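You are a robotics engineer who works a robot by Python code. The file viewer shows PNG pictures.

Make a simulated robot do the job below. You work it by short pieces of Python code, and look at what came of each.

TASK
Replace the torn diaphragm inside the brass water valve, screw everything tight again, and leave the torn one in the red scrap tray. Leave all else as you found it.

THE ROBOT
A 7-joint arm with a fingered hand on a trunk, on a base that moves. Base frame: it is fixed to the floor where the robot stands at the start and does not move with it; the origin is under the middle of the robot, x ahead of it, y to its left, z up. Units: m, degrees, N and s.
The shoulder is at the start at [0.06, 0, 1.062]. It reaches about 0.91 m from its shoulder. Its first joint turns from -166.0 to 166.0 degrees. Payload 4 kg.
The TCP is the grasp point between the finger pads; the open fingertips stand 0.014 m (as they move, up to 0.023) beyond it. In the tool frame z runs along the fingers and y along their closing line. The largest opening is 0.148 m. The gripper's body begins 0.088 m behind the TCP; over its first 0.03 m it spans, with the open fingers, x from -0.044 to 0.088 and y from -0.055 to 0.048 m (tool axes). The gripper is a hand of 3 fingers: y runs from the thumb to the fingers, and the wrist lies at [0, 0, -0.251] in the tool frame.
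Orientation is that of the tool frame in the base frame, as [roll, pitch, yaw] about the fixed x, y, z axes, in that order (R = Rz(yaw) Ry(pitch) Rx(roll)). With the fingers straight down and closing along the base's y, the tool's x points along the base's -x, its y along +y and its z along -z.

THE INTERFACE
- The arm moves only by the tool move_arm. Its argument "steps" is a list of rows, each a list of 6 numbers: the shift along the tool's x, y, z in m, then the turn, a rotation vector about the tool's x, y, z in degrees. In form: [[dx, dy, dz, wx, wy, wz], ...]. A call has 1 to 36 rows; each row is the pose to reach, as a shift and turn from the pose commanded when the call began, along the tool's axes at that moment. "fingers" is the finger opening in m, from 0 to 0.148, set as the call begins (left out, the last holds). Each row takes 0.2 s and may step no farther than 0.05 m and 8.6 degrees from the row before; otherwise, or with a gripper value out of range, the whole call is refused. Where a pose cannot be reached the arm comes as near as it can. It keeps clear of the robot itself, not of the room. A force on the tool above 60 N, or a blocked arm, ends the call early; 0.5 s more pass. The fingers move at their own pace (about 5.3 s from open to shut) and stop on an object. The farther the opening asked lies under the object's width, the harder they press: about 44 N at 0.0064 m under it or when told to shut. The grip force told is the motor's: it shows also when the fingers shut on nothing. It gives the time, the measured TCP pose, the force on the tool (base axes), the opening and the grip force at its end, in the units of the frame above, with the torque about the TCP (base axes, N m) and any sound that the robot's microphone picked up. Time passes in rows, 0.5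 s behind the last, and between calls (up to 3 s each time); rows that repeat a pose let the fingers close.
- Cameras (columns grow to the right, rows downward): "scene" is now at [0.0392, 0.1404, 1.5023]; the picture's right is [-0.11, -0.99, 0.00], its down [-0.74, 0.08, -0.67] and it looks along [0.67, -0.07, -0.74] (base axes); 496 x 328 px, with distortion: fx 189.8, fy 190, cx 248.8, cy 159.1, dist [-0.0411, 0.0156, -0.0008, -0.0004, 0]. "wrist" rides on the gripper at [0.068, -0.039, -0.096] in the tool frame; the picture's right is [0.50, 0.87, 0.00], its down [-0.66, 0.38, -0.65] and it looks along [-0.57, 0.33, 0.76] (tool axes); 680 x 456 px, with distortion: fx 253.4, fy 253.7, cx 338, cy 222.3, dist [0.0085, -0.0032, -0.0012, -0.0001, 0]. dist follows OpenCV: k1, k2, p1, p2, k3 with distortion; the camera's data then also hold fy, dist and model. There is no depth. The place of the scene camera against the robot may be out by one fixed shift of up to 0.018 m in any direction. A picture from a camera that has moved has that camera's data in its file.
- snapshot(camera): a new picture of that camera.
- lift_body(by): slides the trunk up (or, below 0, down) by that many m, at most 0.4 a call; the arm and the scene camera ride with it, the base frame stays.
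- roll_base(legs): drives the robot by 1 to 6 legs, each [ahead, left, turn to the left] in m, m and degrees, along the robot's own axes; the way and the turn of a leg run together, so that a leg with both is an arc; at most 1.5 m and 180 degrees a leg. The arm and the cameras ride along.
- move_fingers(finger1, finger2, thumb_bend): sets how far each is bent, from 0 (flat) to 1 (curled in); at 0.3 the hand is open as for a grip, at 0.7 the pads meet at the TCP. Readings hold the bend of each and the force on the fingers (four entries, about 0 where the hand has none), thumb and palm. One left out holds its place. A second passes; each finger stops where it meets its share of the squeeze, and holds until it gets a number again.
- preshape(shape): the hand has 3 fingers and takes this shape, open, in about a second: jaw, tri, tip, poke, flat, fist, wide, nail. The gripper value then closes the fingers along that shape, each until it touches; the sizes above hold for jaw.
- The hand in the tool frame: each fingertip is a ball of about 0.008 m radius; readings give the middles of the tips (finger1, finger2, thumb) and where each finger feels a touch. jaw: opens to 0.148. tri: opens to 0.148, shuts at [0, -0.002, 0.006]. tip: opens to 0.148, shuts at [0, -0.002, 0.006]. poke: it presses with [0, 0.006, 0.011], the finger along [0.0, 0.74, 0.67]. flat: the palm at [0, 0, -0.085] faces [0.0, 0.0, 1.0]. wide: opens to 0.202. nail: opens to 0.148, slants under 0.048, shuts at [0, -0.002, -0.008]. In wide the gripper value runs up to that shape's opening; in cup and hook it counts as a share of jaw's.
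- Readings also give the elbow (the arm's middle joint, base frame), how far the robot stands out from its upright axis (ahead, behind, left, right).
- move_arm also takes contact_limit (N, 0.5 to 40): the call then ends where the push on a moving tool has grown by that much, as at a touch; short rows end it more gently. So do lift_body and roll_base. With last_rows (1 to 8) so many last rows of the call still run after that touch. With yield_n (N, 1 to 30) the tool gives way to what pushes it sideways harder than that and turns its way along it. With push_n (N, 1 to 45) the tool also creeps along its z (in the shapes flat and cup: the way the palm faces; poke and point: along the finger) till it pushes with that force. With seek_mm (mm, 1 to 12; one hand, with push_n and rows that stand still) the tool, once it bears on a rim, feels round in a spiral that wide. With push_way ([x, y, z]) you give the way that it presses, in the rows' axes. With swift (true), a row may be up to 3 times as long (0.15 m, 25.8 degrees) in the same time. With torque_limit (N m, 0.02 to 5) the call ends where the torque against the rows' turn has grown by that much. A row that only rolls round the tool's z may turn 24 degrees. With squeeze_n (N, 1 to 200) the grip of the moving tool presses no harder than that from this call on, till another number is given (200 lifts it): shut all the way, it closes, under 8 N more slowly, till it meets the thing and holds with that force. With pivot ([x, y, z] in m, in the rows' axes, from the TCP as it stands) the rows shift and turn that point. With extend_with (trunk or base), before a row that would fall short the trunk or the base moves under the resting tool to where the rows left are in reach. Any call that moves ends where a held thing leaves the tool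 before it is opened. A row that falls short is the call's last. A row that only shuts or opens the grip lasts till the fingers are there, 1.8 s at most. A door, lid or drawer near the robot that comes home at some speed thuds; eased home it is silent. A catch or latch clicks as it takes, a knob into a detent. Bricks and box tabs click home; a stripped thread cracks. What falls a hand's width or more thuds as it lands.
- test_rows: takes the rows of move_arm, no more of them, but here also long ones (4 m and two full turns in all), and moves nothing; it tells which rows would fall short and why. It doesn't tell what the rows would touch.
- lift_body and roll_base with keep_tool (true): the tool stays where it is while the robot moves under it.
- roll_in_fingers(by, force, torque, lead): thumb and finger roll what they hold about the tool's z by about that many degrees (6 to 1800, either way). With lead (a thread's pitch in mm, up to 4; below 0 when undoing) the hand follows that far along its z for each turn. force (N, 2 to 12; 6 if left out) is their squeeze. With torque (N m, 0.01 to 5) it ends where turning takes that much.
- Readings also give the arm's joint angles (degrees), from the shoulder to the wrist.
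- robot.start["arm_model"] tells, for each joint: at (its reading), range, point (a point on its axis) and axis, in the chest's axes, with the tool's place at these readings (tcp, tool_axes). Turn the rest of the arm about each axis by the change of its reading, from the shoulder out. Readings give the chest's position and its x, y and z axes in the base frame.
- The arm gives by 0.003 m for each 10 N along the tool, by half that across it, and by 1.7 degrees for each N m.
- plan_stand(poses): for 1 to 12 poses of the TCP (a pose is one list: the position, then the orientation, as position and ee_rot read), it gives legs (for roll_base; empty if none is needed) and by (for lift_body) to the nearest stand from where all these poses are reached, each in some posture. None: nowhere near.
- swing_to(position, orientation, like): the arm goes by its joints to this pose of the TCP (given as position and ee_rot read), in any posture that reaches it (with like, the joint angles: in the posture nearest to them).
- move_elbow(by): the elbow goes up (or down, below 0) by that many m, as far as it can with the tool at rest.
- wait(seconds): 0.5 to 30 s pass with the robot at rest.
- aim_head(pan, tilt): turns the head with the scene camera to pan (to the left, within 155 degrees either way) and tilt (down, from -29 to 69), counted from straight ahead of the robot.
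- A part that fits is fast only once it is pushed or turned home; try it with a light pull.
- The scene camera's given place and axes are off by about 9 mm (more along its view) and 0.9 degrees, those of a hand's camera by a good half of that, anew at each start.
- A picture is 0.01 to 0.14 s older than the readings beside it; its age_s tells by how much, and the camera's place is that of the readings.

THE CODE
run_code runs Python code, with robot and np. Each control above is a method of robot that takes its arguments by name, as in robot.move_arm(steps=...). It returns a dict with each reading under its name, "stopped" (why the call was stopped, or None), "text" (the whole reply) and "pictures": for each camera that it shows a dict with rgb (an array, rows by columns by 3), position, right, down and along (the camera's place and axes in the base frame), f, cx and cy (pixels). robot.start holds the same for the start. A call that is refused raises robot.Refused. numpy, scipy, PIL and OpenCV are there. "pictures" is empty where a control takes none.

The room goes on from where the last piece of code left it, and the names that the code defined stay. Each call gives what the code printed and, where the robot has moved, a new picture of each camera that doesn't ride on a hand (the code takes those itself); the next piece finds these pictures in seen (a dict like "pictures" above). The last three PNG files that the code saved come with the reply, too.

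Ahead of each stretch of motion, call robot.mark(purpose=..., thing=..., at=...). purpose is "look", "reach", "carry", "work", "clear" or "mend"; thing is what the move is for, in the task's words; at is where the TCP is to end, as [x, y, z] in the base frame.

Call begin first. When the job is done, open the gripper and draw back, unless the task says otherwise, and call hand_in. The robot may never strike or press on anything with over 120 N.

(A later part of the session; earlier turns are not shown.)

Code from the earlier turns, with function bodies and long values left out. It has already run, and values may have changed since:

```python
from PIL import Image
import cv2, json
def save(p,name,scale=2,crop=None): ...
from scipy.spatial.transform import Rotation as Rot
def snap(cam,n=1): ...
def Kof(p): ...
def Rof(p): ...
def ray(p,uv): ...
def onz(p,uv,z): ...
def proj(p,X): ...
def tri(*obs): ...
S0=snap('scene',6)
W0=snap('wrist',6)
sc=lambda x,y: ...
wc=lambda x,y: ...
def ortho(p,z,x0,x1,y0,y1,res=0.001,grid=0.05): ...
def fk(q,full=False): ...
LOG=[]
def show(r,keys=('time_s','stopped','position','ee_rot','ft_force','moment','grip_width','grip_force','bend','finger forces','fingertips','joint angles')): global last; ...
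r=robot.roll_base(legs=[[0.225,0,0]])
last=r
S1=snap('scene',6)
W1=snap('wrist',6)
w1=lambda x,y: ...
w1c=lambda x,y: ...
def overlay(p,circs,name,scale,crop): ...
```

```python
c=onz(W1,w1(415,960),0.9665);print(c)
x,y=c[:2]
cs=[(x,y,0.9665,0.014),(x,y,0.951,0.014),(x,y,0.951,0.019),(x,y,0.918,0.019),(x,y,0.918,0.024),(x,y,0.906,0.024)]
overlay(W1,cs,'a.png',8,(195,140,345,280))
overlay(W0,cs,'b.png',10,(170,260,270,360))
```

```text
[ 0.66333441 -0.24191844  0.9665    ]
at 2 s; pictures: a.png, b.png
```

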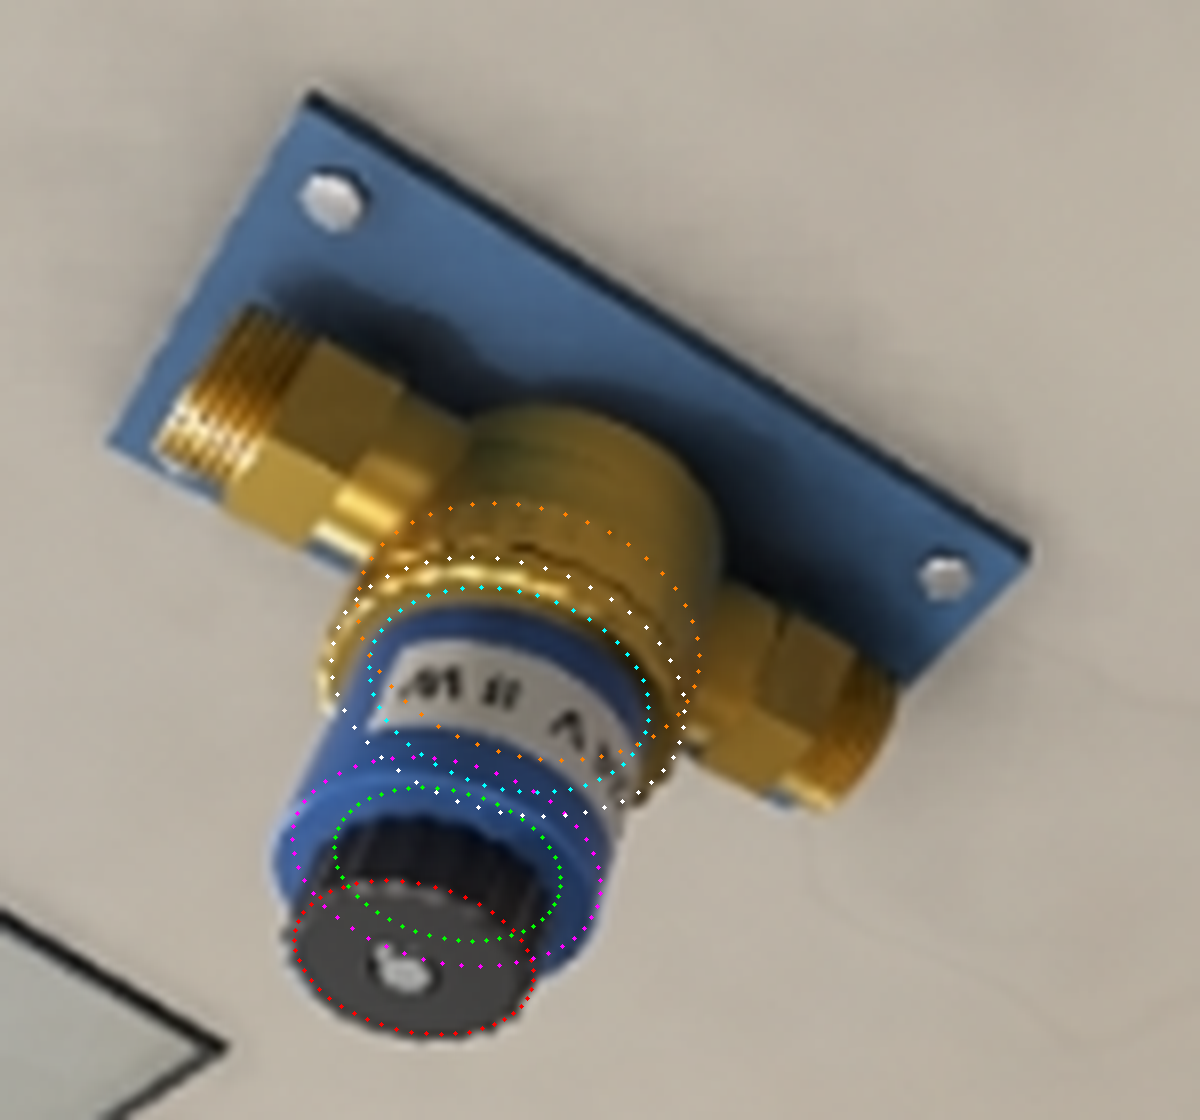

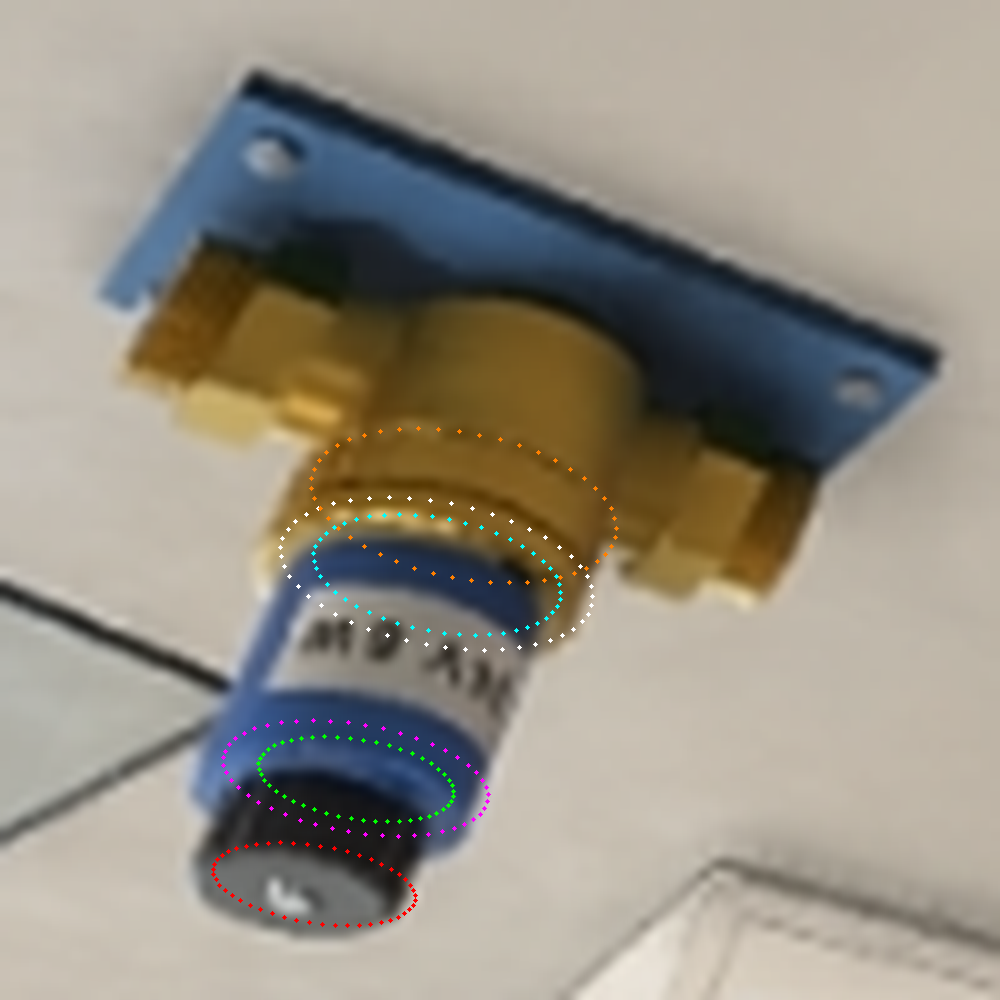

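```python
def pose(r=None):
    r=r or last
    return np.array(r['position'],float),Rot.from_euler('xyz',r['ee_rot'],degrees=True)
def RD(yaw): return Rot.from_euler('xyz',[180,0,yaw],degrees=True)
def plan(pts,R1=None,v=0.04,w=7.5,rad=0.03,nmin=2,rs=(0,1),start=None):
    """flowing path through pts (rounded corners), eased; returns rows"""
    P0,R0=start or pose()
    if R1 is None: R1=R0
    elif not isinstance(R1,Rot): R1=RD(R1)
    Q=[P0]+[np.array(p,float) for p in pts];D=[Q[0]]
    for i in range(1,len(Q)-1):
        a,b,c=Q[i-1],Q[i],Q[i+1];la,lc=np.linalg.norm(a-b),np.linalg.norm(c-b)
        A=b+(a-b)/la*min(rad,la*.5);C=b+(c-b)/lc*min(rad,lc*.5)
        for t in np.linspace(0,1,12): D.append((1-t)**2*A+2*t*(1-t)*b+t*t*C)
    D.append(Q[-1]);D=np.array(D);s=np.r_[0,np.cumsum(np.linalg.norm(np.diff(D,axis=0),axis=1)+1e-9)]
    rv=(R0.inv()*R1).as_rotvec(degrees=True)
    for n in range(nmin,37):
        k=np.arange(n)+.5;vel=np.minimum(1,np.minimum(k,n-k)/min(3,n/2));u=np.cumsum(vel)/vel.sum()
        ur=np.clip((u-rs[0])/(rs[1]-rs[0]),0,1)
        if np.diff(np.r_[0,u]).max()*s[-1]<=v and np.diff(np.r_[0,ur]).max()*np.linalg.norm(rv)<=w: break
    X=np.stack([np.interp(u*s[-1],s,D[:,j]) for j in range(3)],1)
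    return np.c_[R0.inv().apply(X-P0),ur[:,None]*rv].round(5).tolist()
def go(pts,R1=None,v=0.04,w=7.5,rad=0.03,nmin=2,rs=(0,1),hold=0,**kw):
    rows=plan(pts,R1,v,w,rad,nmin,rs);rows+= [rows[-1]]*hold
    return show(robot.move_arm(steps=rows,**kw))
VIEWS={}
def wsnap(name,n=6):
    p=snap('wrist',n);p['tcp']=pose();p['tips']=last.get('fingertips');VIEWS[name]=p;return p
W0['tcp']=pose(robot.start);W1['tcp']=pose()
robot.mark(purpose='reach',thing='black nut on the valve',at=[0.665,-0.243,1.005])
show(robot.preshape(shape='tip'))
rows=plan([[0.64,-0.24,1.035],[0.665,-0.243,1.005]],60,w=8.3)
print(len(rows),robot.test_rows(steps=rows)['text'])
show(robot.move_arm(steps=rows,fingers=0.06))
W2=wsnap('W2');save(W2,'a.png',2)
```

```text
time_s: 3.2 | stopped: None | position: [0.5233, -0.2207, 1.0332] | ee_rot: [-180.0, -0.1, 179.9] | ft_force: [0.0, 0.0, 0.1] | moment: [-0.02, 0.04, 0.01] | grip_width: 0.1481 | grip_force: 0.2 | bend: [0.3, 0.3, 0.3] | finger forces: [0.0, 0.1, 0.0, 0.1, 0.1, 0.1] | fingertips: [[0.0705, 0.0403, 0.0055], [-0.0704, 0.0421, 0.0055], [-0.0002, -0.082, 0.0062]] | joint angles: [10.5, -3.5, -31.1, 120.3, -2.0, 62.7, -130.6]
18 every row is in reach
fingertips at the last pose, as now bent (base frame): [[0.737, -0.2, 0.999], [0.666, -0.323, 0.999], [0.595, -0.201, 0.999]]
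time_s: 7.2 | stopped: None | position: [0.6661, -0.2413, 1.0044] | ee_rot: [-179.9, 0.3, 60.0] | ft_force: [0.5, -0.4, 0.2] | moment: [-0.02, -0.01, -0.04] | grip_width: 0.0589 | grip_force: 0.0 | bend: [0.54, 0.54, 0.54] | finger forces: [0.0, 0.0, 0.0, 0.0, 0.0, 0.0] | fingertips: [[0.0325, 0.0194, 0.0056], [-0.0317, 0.0191, 0.0057], [0.0005, -0.0379, 0.0055]] | joint angles: [4.1, 22.4, -36.2, 97.5, 14.2, 64.8, -14.4]
at 7 s; pictures: scene, a.png
```

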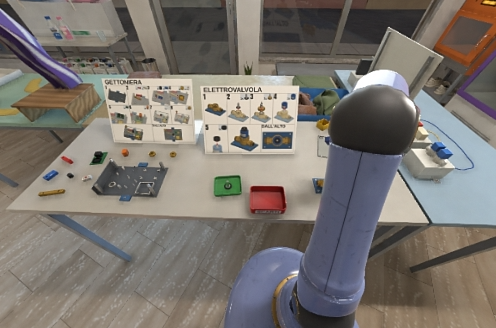

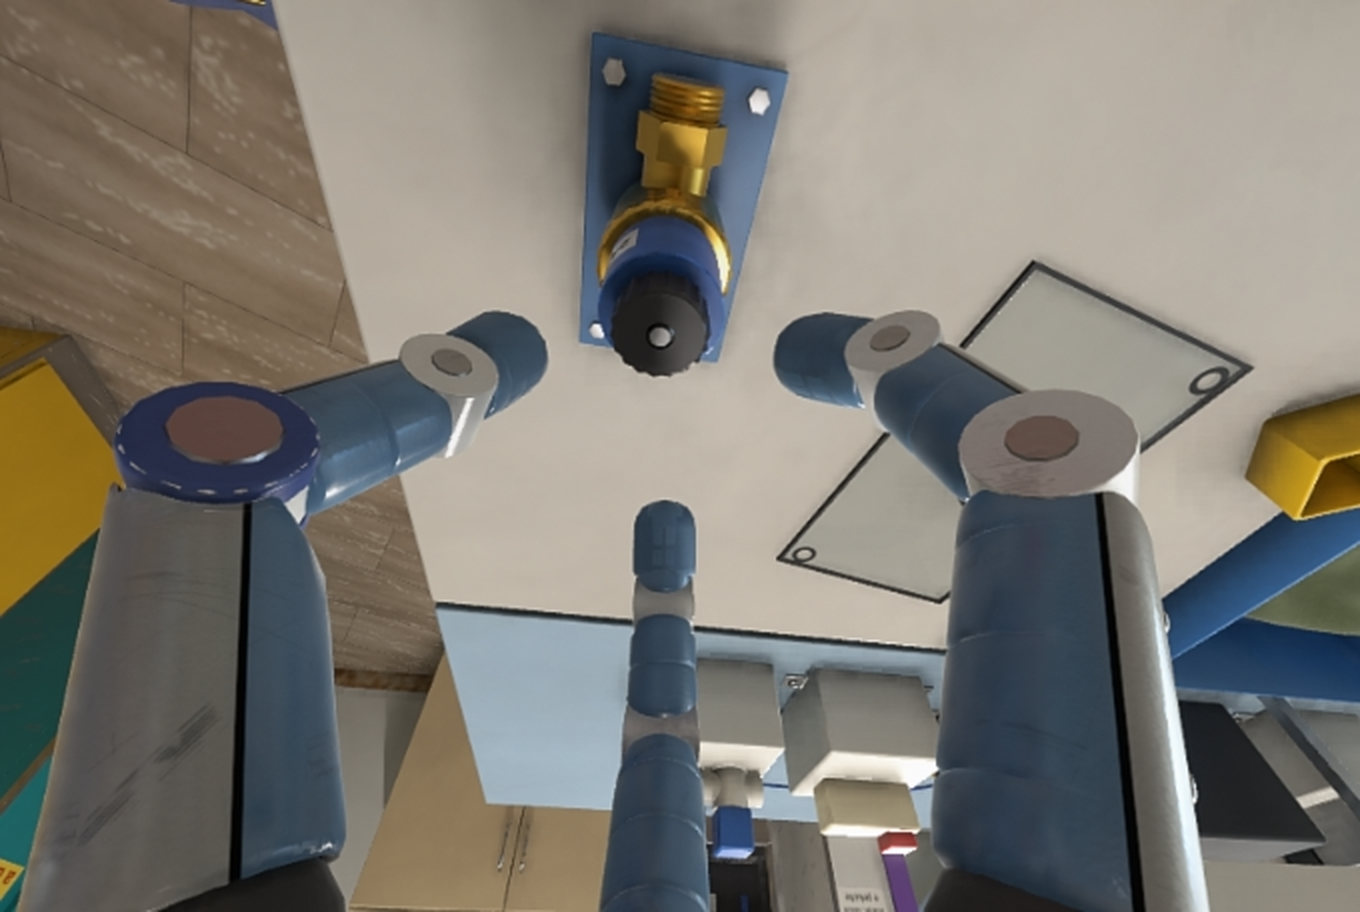

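```python
P,R=W2['tcp']
CT=R.inv().apply(W2['position']-P);CR=Rof(W2)@R.as_matrix()
print(CT,CR)
for W in (W0,W1):
    P,R=W['tcp'];print(R.inv().apply(W['position']-P),(Rof(W)@R.as_matrix()).round(4).tolist())
def sph_outline(p,C,r):
    o=p['position'];d=C-o;L=np.linalg.norm(d);d=d/L;a=np.cross(d,[0.3,0.5,0.1]);a/=np.linalg.norm(a);b=np.cross(d,a)
    t=np.linspace(0,2*np.pi,40,endpoint=False);rr=r*L/np.sqrt(L*L-r*r)
    return C+rr*(np.outer(np.cos(t),a)+np.outer(np.sin(t),b))
def ovpts(p,sets,name,scale,crop):
    a=p['rgb'][crop[1]:crop[3],crop[0]:crop[2]]
    im=np.array(Image.fromarray(a).resize((int(a.shape[1]*scale),int(a.shape[0]*scale)),Image.LANCZOS))
    cols=[(255,0,0),(0,255,0),(255,0,255),(0,255,255),(255,255,255),(255,128,0)]
    for i,X in enumerate(sets):
        for u,v in proj(p,X): cv2.circle(im,(int(round((u+.5-crop[0])*scale)),int(round((v+.5-crop[1])*scale))),2,cols[i%6],-1)
    Image.fromarray(im).save(name)
P,R=W2['tcp']
ovpts(W2,[sph_outline(W2,P+R.apply(t),0.008) for t in W2['tips']],'a.png',6,(210,120,450,310))
save(W2,'b.png',7,(270,5,420,200))
```

```text
[ 0.06629117 -0.03827256 -0.09678177] [[ 5.00704283e-01  8.65625618e-01 -6.32459384e-04]
 [-6.56941422e-01  3.79525088e-01 -6.51432587e-01]
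 [-5.63636079e-01  3.26606012e-01  7.58692707e-01]]
[ 0.06879543 -0.04021984 -0.09478007] [[0.5016, 0.8651, 0.0016], [-0.6536, 0.3801, -0.6544], [-0.5669, 0.3273, 0.7561]]
[ 0.06879666 -0.04011984 -0.09538007] [[0.5019, 0.865, -0.0002], [-0.6551, 0.3799, -0.653], [-0.5649, 0.3278, 0.7573]]
at 7 s; pictures: a.png, b.png
```

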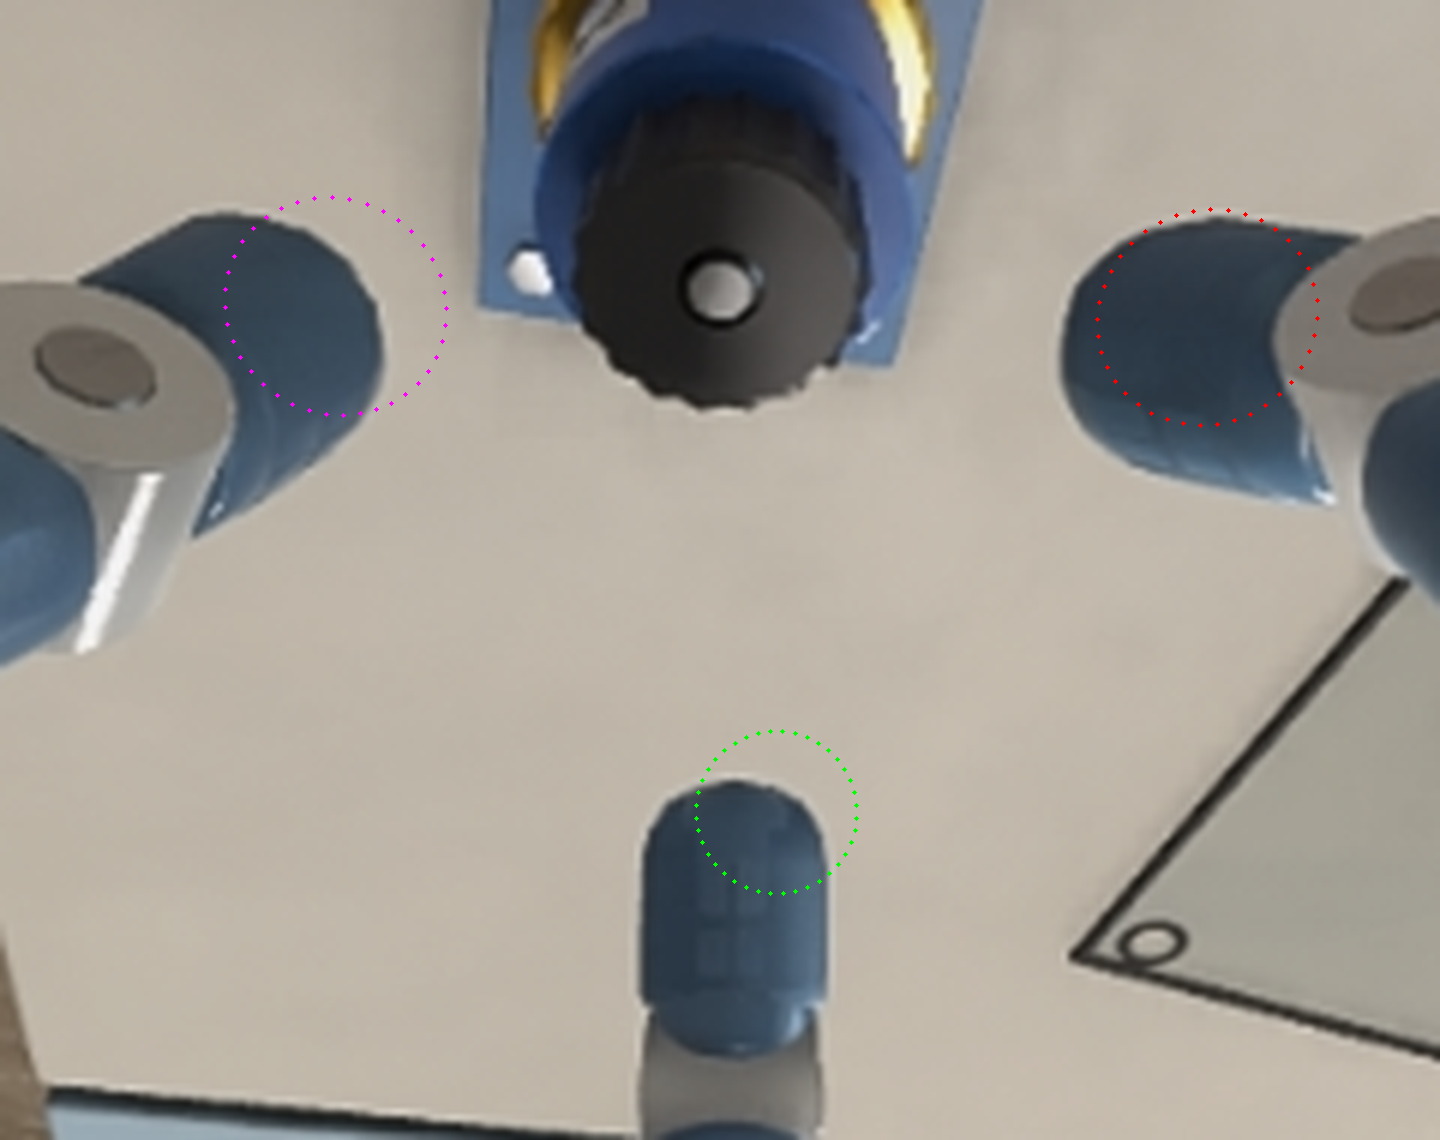

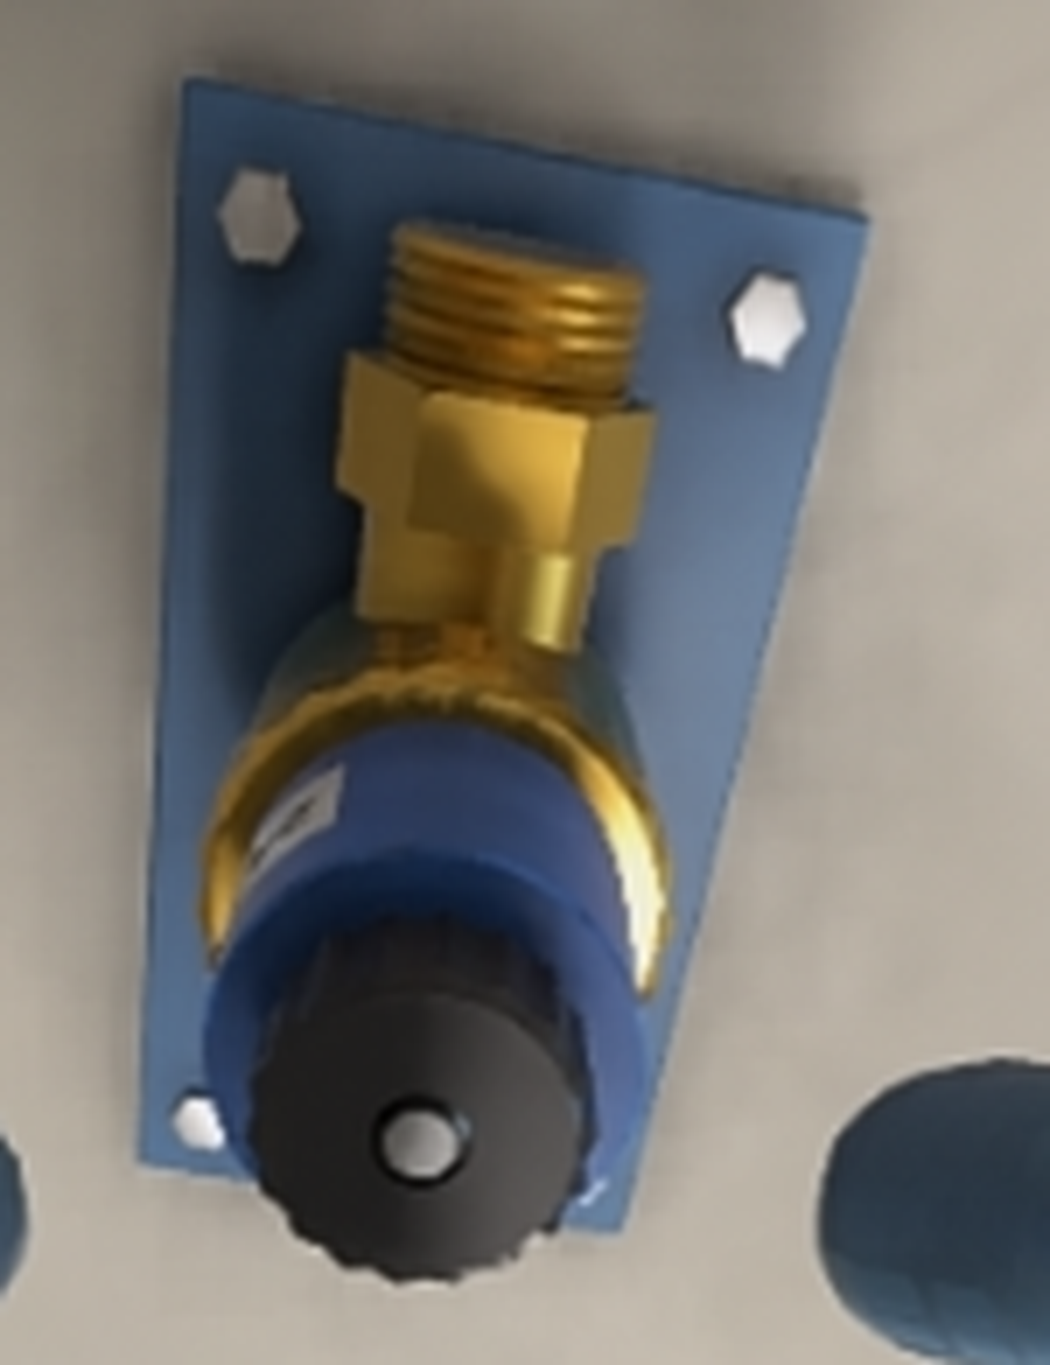

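```python
print(last['text'])
for W,q,ch in ((W0,robot.start['joint angles'],[0,0,1.062]),(W1,robot.start['joint angles'],[0.2275,0,1.062]),(W2,last['joint angles'],[0.2275,0,1.062])):
    P,R=fk(q);P=P+ch
    print(P.round(4),W['tcp'][0],Rot.from_matrix(R).as_euler('xyz',degrees=True).round(2),W['position'],(R.T@(W['position']-P)).round(4),(Rof(W)@R).round(4).tolist())
for i in range(3): print(robot.snapshot(camera='wrist')['pictures']['wrist']['position'])
print(S0['position'],S1['position'],seen['scene']['position'])
save(W1,'a.png',6,(0,150,240,320))
save(W2,'b.png',5,(370,115,640,315))
```

```text
time_s: 7.2
position: [0.6661, -0.2413, 1.0044]
ee_rot: [-179.9, 0.3, 60.0]
ft_force: [0.5, -0.4, 0.2]
moment: [-0.02, -0.01, -0.04]
grip_width: 0.0589
grip_force: 0.0
shape: tip
bend: [0.54, 0.54, 0.54]
finger forces: [0.0, 0.0, 0.0, 0.0, 0.0, 0.0]
fingertips: [[0.0325, 0.0194, 0.0056], [-0.0317, 0.0191, 0.0057], [0.0005, -0.0379, 0.0055]]
joint angles: [4.1, 22.4, -36.2, 97.5, 14.2, 64.8, -14.4]
elbow: [0.4422, -0.0343, 1.3613]
joints allow a turn about the tool's z of: [220.0, -170.0]
trunk travel left (down, up): [-0.497, 0.093]
robot x, y, heading: [0.2268, 0.0009, -0.0]
stands out: [0.507, 0.324, 0.327, 0.314]
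chest position: [0.2272, -0.0002, 1.0613]
chest axes: [[1.0, 0.0, -0.0002], [0.0, 1.0, 0.0001], [0.0002, -0.0001, 1.0]]
head pan, tilt: [-6.1, 47.7]
[ 0.2972 -0.2194  1.0336] [ 0.2977 -0.2193  1.0339] [1.7999e+02 3.0000e-02 1.7997e+02] [ 0.229  -0.2594  1.1288] [ 0.0681 -0.04   -0.0952] [[0.5005, 0.8658, 0.0007], [-0.6555, 0.3795, -0.6529], [-0.5656, 0.3264, 0.7575]]
[ 0.5247 -0.2194  1.0336] [ 0.5255 -0.219   1.0338] [1.7999e+02 3.0000e-02 1.7997e+02] [ 0.4568 -0.259   1.1293] [ 0.0678 -0.0396 -0.0957] [[0.5008, 0.8657, -0.0011], [-0.657, 0.3793, -0.6515], [-0.5636, 0.3269, 0.7587]]
[ 0.6667 -0.2422  1.0059] [ 0.6661 -0.2413  1.0044] [-179.97    0.18   60.07] [ 0.6665 -0.1644  1.1009] [ 0.067  -0.039  -0.0952] [[0.4997, 0.8662, 0.0014], [-0.656, 0.3795, -0.6524], [-0.5656, 0.325, 0.7579]]
[ 0.6665 -0.1644  1.1009]
[ 0.6665 -0.1644  1.1009]
[ 0.6665 -0.1644  1.1009]
[0.0392 0.1404 1.5023] [0.2668 0.1404 1.5023] [0.2663 0.1403 1.5023]
at 7 s; pictures: a.png, b.png
```

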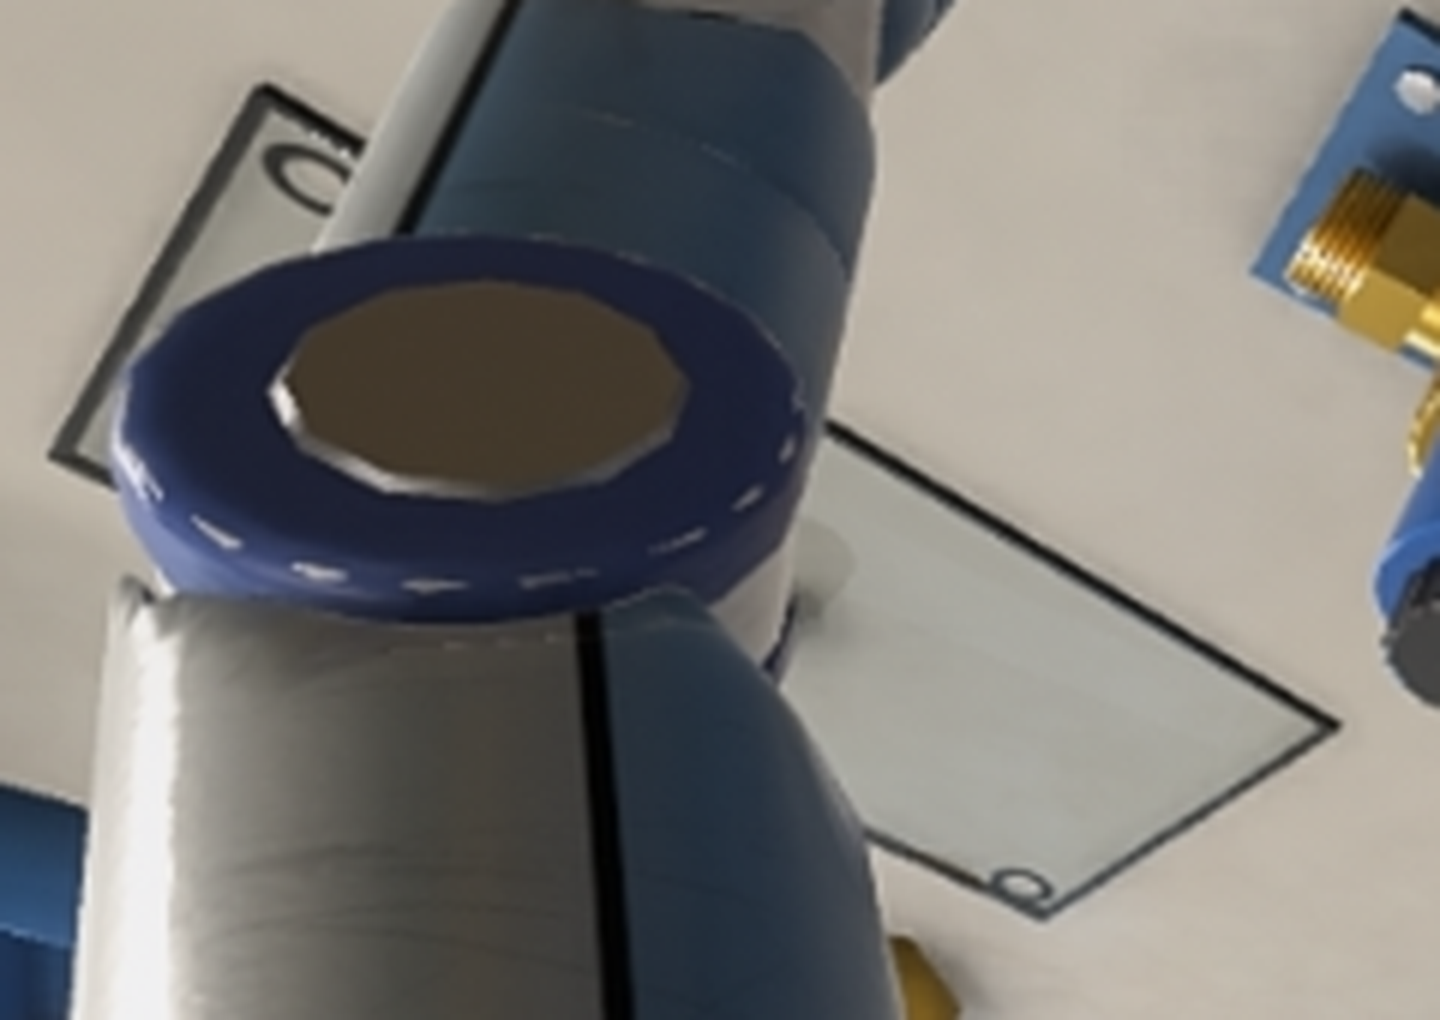

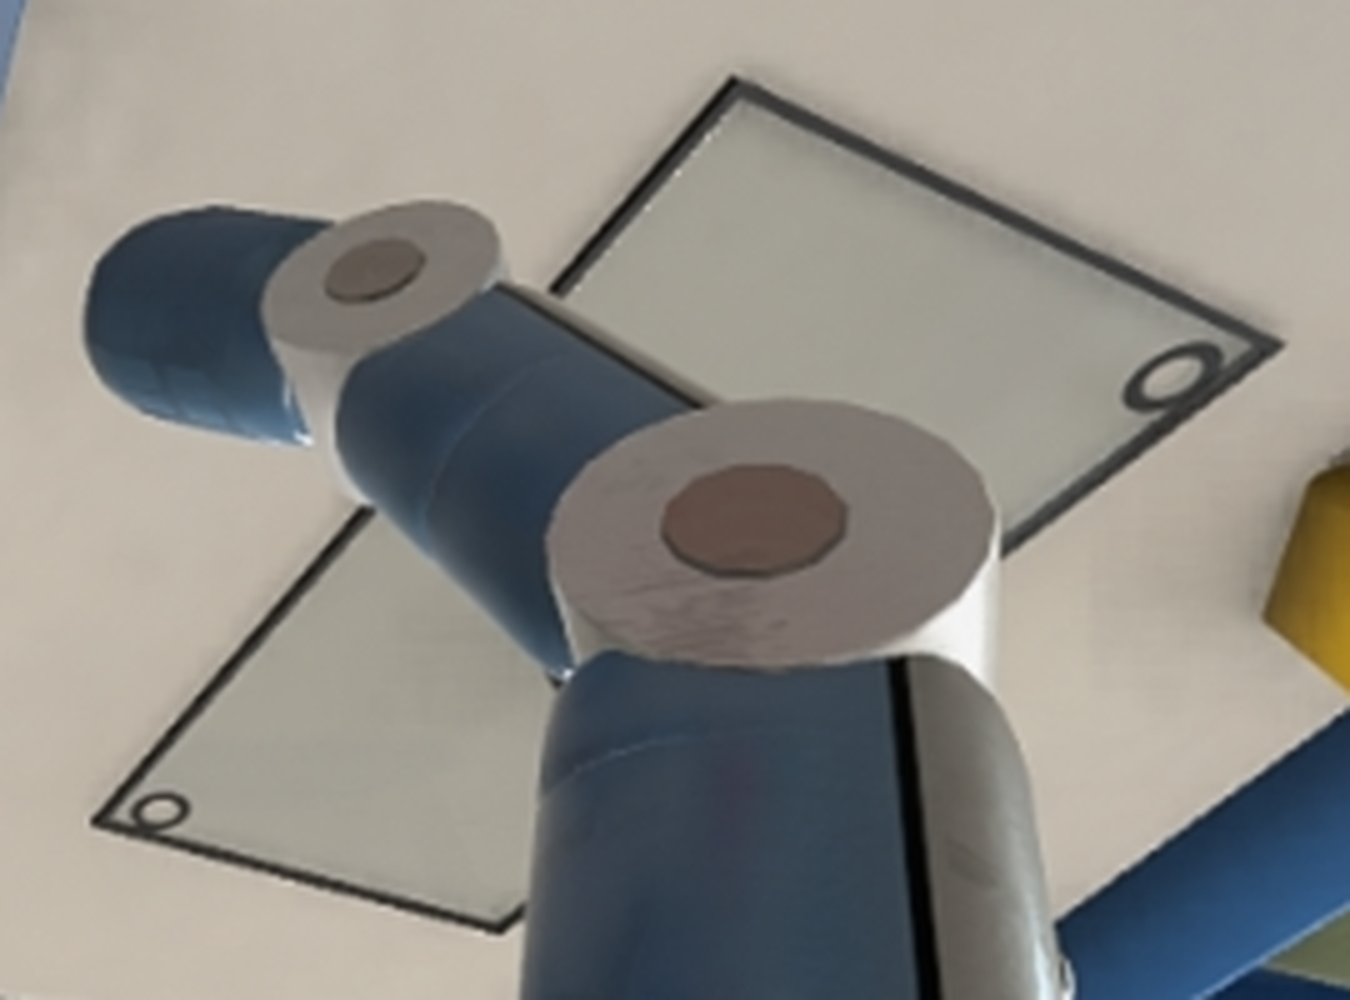

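```python
from scipy.optimize import least_squares
CT0=np.array([0.0678,-0.0393,-0.0956])
U,_,Vt=np.linalg.svd(np.array([[0.5,0.866,0.0003],[-0.6561,0.3793,-0.6523],[-0.5649,0.3262,0.758]]));CR0=U@Vt
CH=np.array([0.2275,0,1.0618])
def campose(p):
    U,_,Vt=np.linalg.svd(Rof(p).T@CR0);R=U@Vt
    return p['position']-R@CT0,Rot.from_matrix(R)
def fuse(r,p=None,ch=CH):
    P1,R1=np.array(r['position']),Rot.from_euler('xyz',r['ee_rot'],degrees=True)
    P2,R2=fk(r['joint angles']);P2=P2+ch;R2=Rot.from_matrix(R2)
    if p is None: return (P1+P2)/2,Rot.concatenate([R1,R2]).mean()
    P3,R3=campose(p)
    return .2*P1+.4*P2+.4*P3,Rot.concatenate([R1,R2,R3]).mean()
W0['tcp']=fuse(robot.start,W0,np.array([0,0,1.0618]));W1['tcp']=fuse(LOG[0],W1);W2['tcp']=fuse(last,W2)
VIEWS.update(W0=W0,W1=W1)
cr=lambda x0,y0,s:(lambda x,y:(x0+x/s-.5,y0+y/s-.5))
w2=cr(270,5,7);w2g=cr(370,115,5);w1g=cr(0,150,6);w2t=cr(210,120,6)
OBS={'nut':{'W0':wc(199,487),'W1':w1(415,962),'W2':w2(422,1137)},
'pFR':{'W0':wc(176,98),'W1':w1(311,108),'W2':w2(137,1163)},
'pFL':{'W0':wc(519,236),'W1':w1(1030,562),'W2':w2(184,80)},
'pBR':{'W0':wc(102,196),'W1':w1(107,442),'W2':w2(623,1232)},
'pBL':{'W2':w2(869,219)},
'sFL':{'W0':wc(479,245),'W1':w1(945,578),'W2':w2(259,218)},
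'sFR':{'W0':wc(187,127),'W1':w1(332,202),'W2':w2(201,1122)},
'sBL':{'W2':w2(767,320)},
'gFR':{'W1':w1g(260,87),'W2':w2g(92,824)},
'gBR':{'W1':w1g(47,460),'W2':w2g(502,935)},
'gFL':{'W1':w1g(1341,725),'W2':w2g(735,76)},
'gBL':{'W1':w1g(1044,921),'W2':w2g(1286,344)},
'dtop':{'W0':wc(1168,600),'W1':w1c(183,640)},
'cardBR':{'W0':wc(412,483),'W1':w1c(1158,786)}}
TIPOBS=[(W2['tips'][0],w2t(1185,345)),(W2['tips'][1],w2t(734,872)),(W2['tips'][2],w2t(255,335))]
def mk(p,m,tcp=None):
    P,R=tcp or p['tcp'];q=dict(p);C=Rot.from_rotvec(m[3:6]).as_matrix()@CR0@R.as_matrix().T
    q['position']=P+R.apply(CT0+m[:3]);q['right'],q['down'],q['along']=C;return q
IDP=(np.zeros(3),Rot.identity())
def bundle(tipw=0.5,verbose=True):
    vs=sorted({v for o in OBS.values() for v in o});ns=list(OBS)
    X0=[onz(VIEWS[list(OBS[n])[-1]],OBS[n][list(OBS[n])[-1]],0.88) for n in ns]
    def unpack(x):
        m=x[:6];d=x[6:6+6*len(vs)].reshape(-1,6);X=x[6+6*len(vs):].reshape(-1,3);return m,d,X
    def f(x):
        m,d,X=unpack(x);res=[m[:3]/0.004,m[3:]/np.radians(.5),(d[:,:3]/0.0005).ravel(),(d[:,3:]/np.radians(.08)).ravel()]
        cams={v:mk(VIEWS[v],m,(VIEWS[v]['tcp'][0]+d[i,:3],Rot.from_rotvec(d[i,3:])*VIEWS[v]['tcp'][1])) for i,v in enumerate(vs)}
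        for n,Xi in zip(ns,X):
            for v,uv in OBS[n].items(): res.append((proj(cams[v],Xi)[0]-uv)/0.4)
        for g in 'psg':
            z=np.array([Xi[2] for n,Xi in zip(ns,X) if n[0]==g and len(n)==3]);res.append((z-z.mean())/0.0002)
        c=mk(W2,m,IDP)
        for t,uv in TIPOBS: res.append((proj(c,t)[0]-uv)*tipw)
        return np.concatenate(res)
    s=least_squares(f,np.r_[np.zeros(6+6*len(vs)),np.ravel(X0)],x_scale=0.001,loss='soft_l1');m,d,X=unpack(s.x)
    sd=np.sqrt(np.diag(np.linalg.inv(s.jac.T@s.jac)))
    print('cost',s.cost,'m',(m[:3]*1e3).round(2),np.degrees(m[3:]).round(2),'sd',(sd[:3]*1e3).round(2))
    if verbose: print({n:Xi.round(4).tolist() for n,Xi in zip(ns,X)})
    return m,dict(zip(ns,X))
bundle(0.0);M,PT=bundle(0.5)
print(np.mean([PT[k] for k in('pFR','pFL','pBR','pBL')],0),np.mean([PT[k] for k in('sFR','sBL')],0),W2['tcp'][0])
```

```text
cost 8.979206534324211 m [-0.38  3.59  0.  ] [-0.26 -0.02  0.39] sd [1.12 0.89 4.  ]
{'nut': [0.6641, -0.2387, 0.9652], 'pFR': [0.6192, -0.2929, 0.8717], 'pFL': [0.6383, -0.1727, 0.8717], 'pBR': [0.6897, -0.3046, 0.8716], 'pBL': [0.7084, -0.1834, 0.8717], 'sFL': [0.6454, -0.1835, 0.8749], 'sFR': [0.6294, -0.2859, 0.8748], 'sBL': [0.6984, -0.1918, 0.8748], 'gFR': [0.7437, -0.4746, 0.869], 'gBR': [0.8846, -0.5306, 0.869], 'gFL': [0.8307, -0.252, 0.869], 'gBL': [0.9717, -0.3075, 0.869], 'dtop': [0.7121, 0.1707, 0.9059], 'cardBR': [0.86, -0.1468, 0.8691]}
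cost 12.478476387989467 m [-0.52  4.52  4.61] [-0.3   0.1   0.26] sd [0.78 0.89 1.69]
{'nut': [0.6645, -0.239, 0.9605], 'pFR': [0.6194, -0.293, 0.8668], 'pFL': [0.6389, -0.1728, 0.8667], 'pBR': [0.6899, -0.3051, 0.8667], 'pBL': [0.709, -0.1838, 0.8667], 'sFL': [0.6459, -0.1837, 0.8699], 'sFR': [0.6296, -0.2861, 0.8699], 'sBL': [0.6989, -0.1921, 0.8699], 'gFR': [0.7435, -0.4755, 0.864], 'gBR': [0.8844, -0.5319, 0.864], 'gFL': [0.8312, -0.2529, 0.8639], 'gBL': [0.9723, -0.3089, 0.864], 'dtop': [0.7138, 0.1707, 0.9008], 'cardBR': [0.8609, -0.1476, 0.864]}
[ 0.66428393 -0.23868021  0.86673398] [ 0.66428441 -0.23911611  0.86987768] [ 0.66644734 -0.24232731  1.0053605 ]
at 7 s; pictures: none, as the robot has not moved
```

```python
x,y=0.6644,-0.239
cs=[(x,y,0.962,0.015),(x,y,0.950,0.015),(x,y,0.950,0.0195),(x,y,0.916,0.0195),(x,y,0.916,0.025),(x,y,0.910,0.025),(x,y,0.902,0.025)]
overlay(mk(W1,M),cs,'a.png',10,(215,180,315,280))
overlay(mk(W0,M),cs,'b.png',10,(170,260,270,360))
overlay(mk(W2,M),cs,'c.png',9,(280,80,390,200))
```

```text
at 7 s; pictures: a.png, b.png, c.png
```

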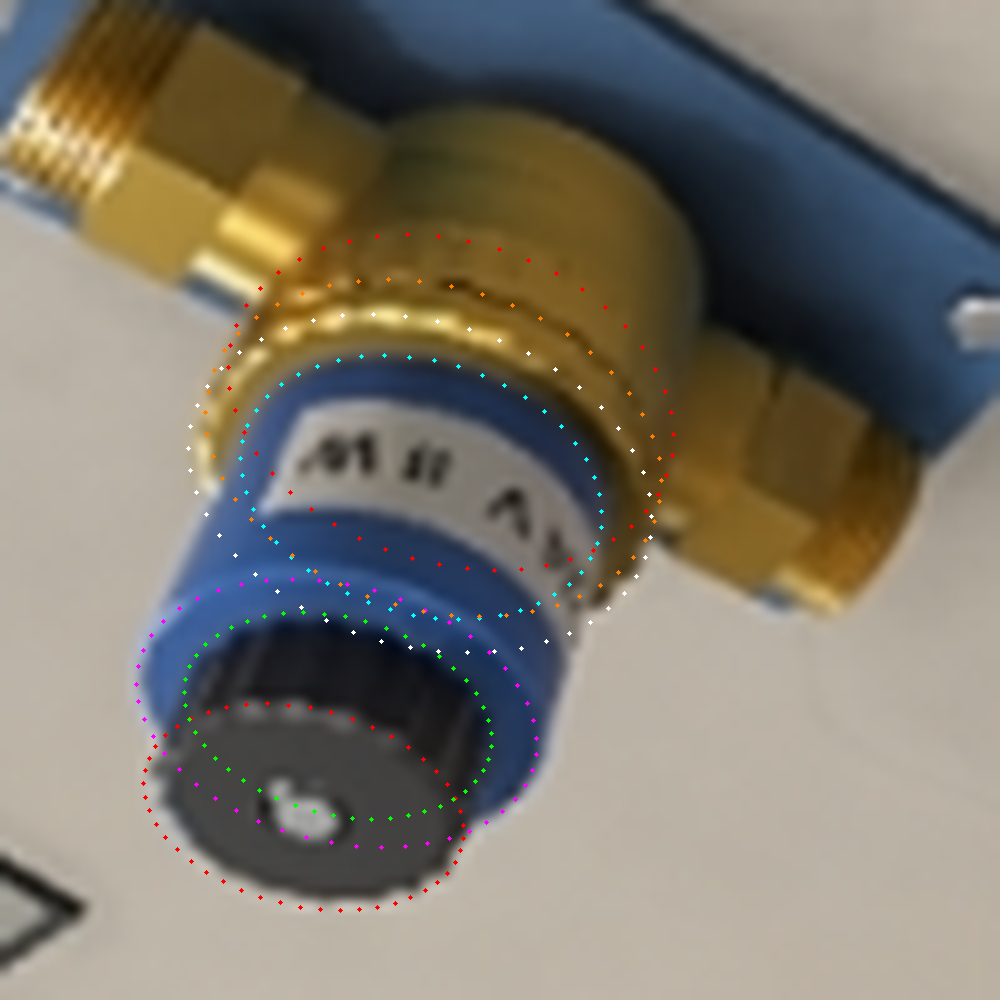

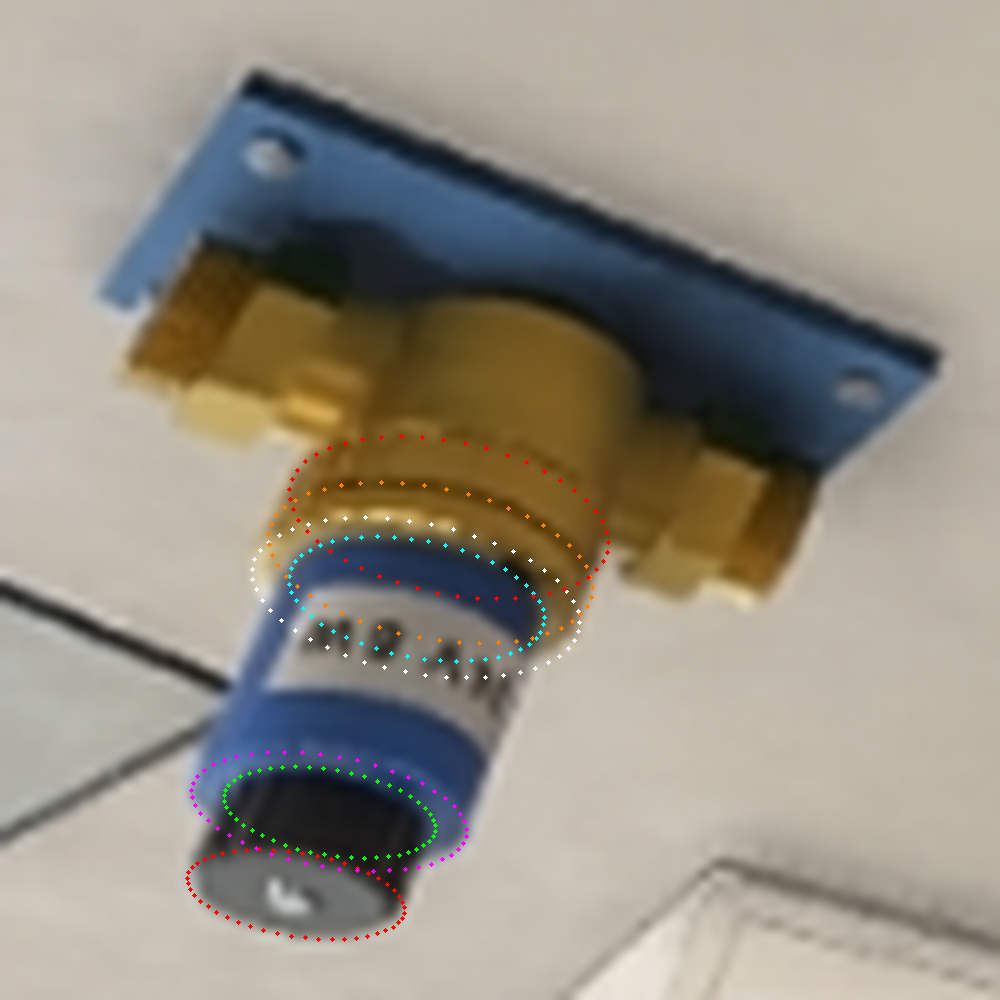

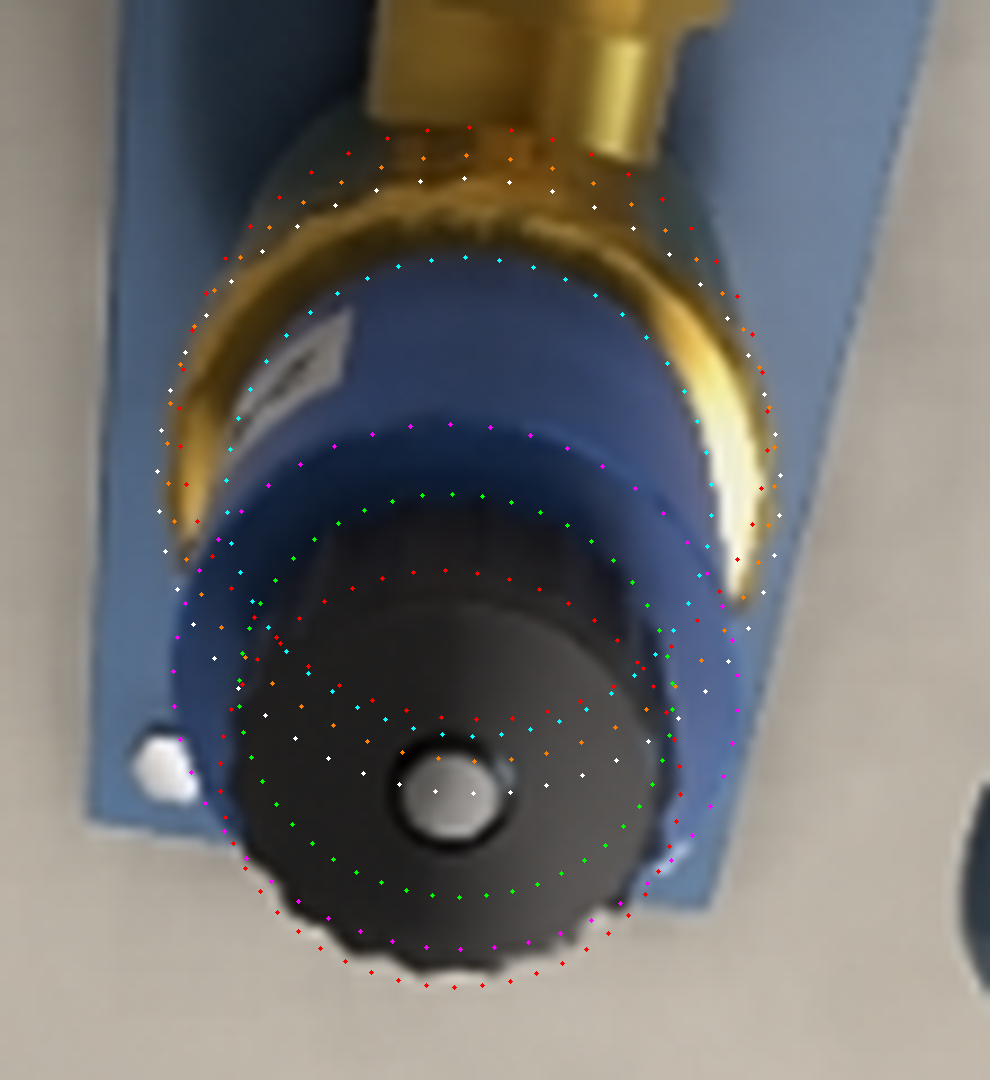

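```python
EST=W2['tcp']
def pose(r=None):
    if r is None: return EST
    return np.array(r['position'],float),Rot.from_euler('xyz',r['ee_rot'],degrees=True)
SKIP=('elbow','trunk travel','robot x','stands out','chest axes','head pan','shape','bend','ee_rot')
def rec(r,pred=None,k=0.6):
    global last,EST,MEAS
    last=r;LOG.append({a:b for a,b in r.items() if a!='pictures'})
    p=robot.snapshot(camera='wrist')['pictures']['wrist']
    ch=np.array(r['chest position']);ch=np.where(np.abs(ch-CH)<0.0015,CH,ch)
    MEAS=fuse(r,p,ch);LOG[-1]['meas']=MEAS
    if pred is not None and not r['stopped'] and np.linalg.norm(pred[0]-MEAS[0])<0.003:
        EST=(pred[0]+k*(MEAS[0]-pred[0]),Rot.concatenate([pred[1],MEAS[1]]).mean([1-k,k]))
    else: EST=MEAS
    print(' | '.join(l for l in r['text'].split('\n') if not l.startswith(SKIP)))
    print('  -> meas',MEAS[0].round(4),MEAS[1].as_euler('xyz',degrees=True).round(2),'' if pred is None else ('pred',pred[0].round(4)))
    return r
def mv(rows,**kw):
    P,R=EST;e=np.array(rows[-1],float)
    return rec(robot.move_arm(steps=rows,**kw),(P+R.apply(e[:3]),R*Rot.from_rotvec(e[3:],degrees=True)))
def go(pts,R1=None,v=0.04,w=7.5,rad=0.03,nmin=2,rs=(0,1),hold=0,**kw):
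    rows=plan(pts,R1,v,w,rad,nmin,rs);rows+= [rows[-1]]*hold
    return mv(rows,**kw)
def wsnap(name,n=6):
    p=snap('wrist',n);p['tcp']=EST;p['tips']=last.get('fingertips');VIEWS[name]=p;return p
VX,VY=0.6644,-0.239
robot.mark(purpose='reach',thing='black nut on the valve',at=[VX,VY,0.965])
go([[VX,VY,0.982]],60,v=0.008,fingers=0.034)
W3=wsnap('W3')
P,R=W3['tcp'];t=np.linspace(0,2*np.pi,48,endpoint=False)
circ=lambda x,y,z,r:np.stack([x+r*np.cos(t),y+r*np.sin(t),0*t+z],1)
c=mk(W3,M)
ovpts(c,[sph_outline(c,P+R.apply(k),0.008) for k in W3['tips']]+[circ(VX,VY,0.962,0.014),circ(VX,VY,0.95,0.0195)],'a.png',6,(230,90,430,290))
```

```text
time_s: 8.4 | position: [0.6643, -0.2386, 0.9817] | ft_force: [-0.5, 0.3, 0.2] | moment: [0.02, 0.01, -0.01] | grip_width: 0.0344 | grip_force: 0.0 | finger forces: [0.0, 0.0, 0.0, 0.1, 0.0, 0.0] | fingertips: [[0.0211, 0.0123, 0.0064], [-0.0202, 0.0117, 0.0055], [-0.0001, -0.024, 0.0048]] | joint angles: [4.2, 23.0, -35.5, 100.9, 15.2, 60.6, -15.1] | joints allow a turn about the tool's z of: [220.0, -170.0] | chest position: [0.227, -0.0002, 1.0613]
  -> meas [ 0.6643 -0.2385  0.9827] [ 1.7968e+02 -4.0000e-02  6.0090e+01] ('pred', array([ 0.6644, -0.239 ,  0.982 ]))
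at 8 s; pictures: scene, a.png
```

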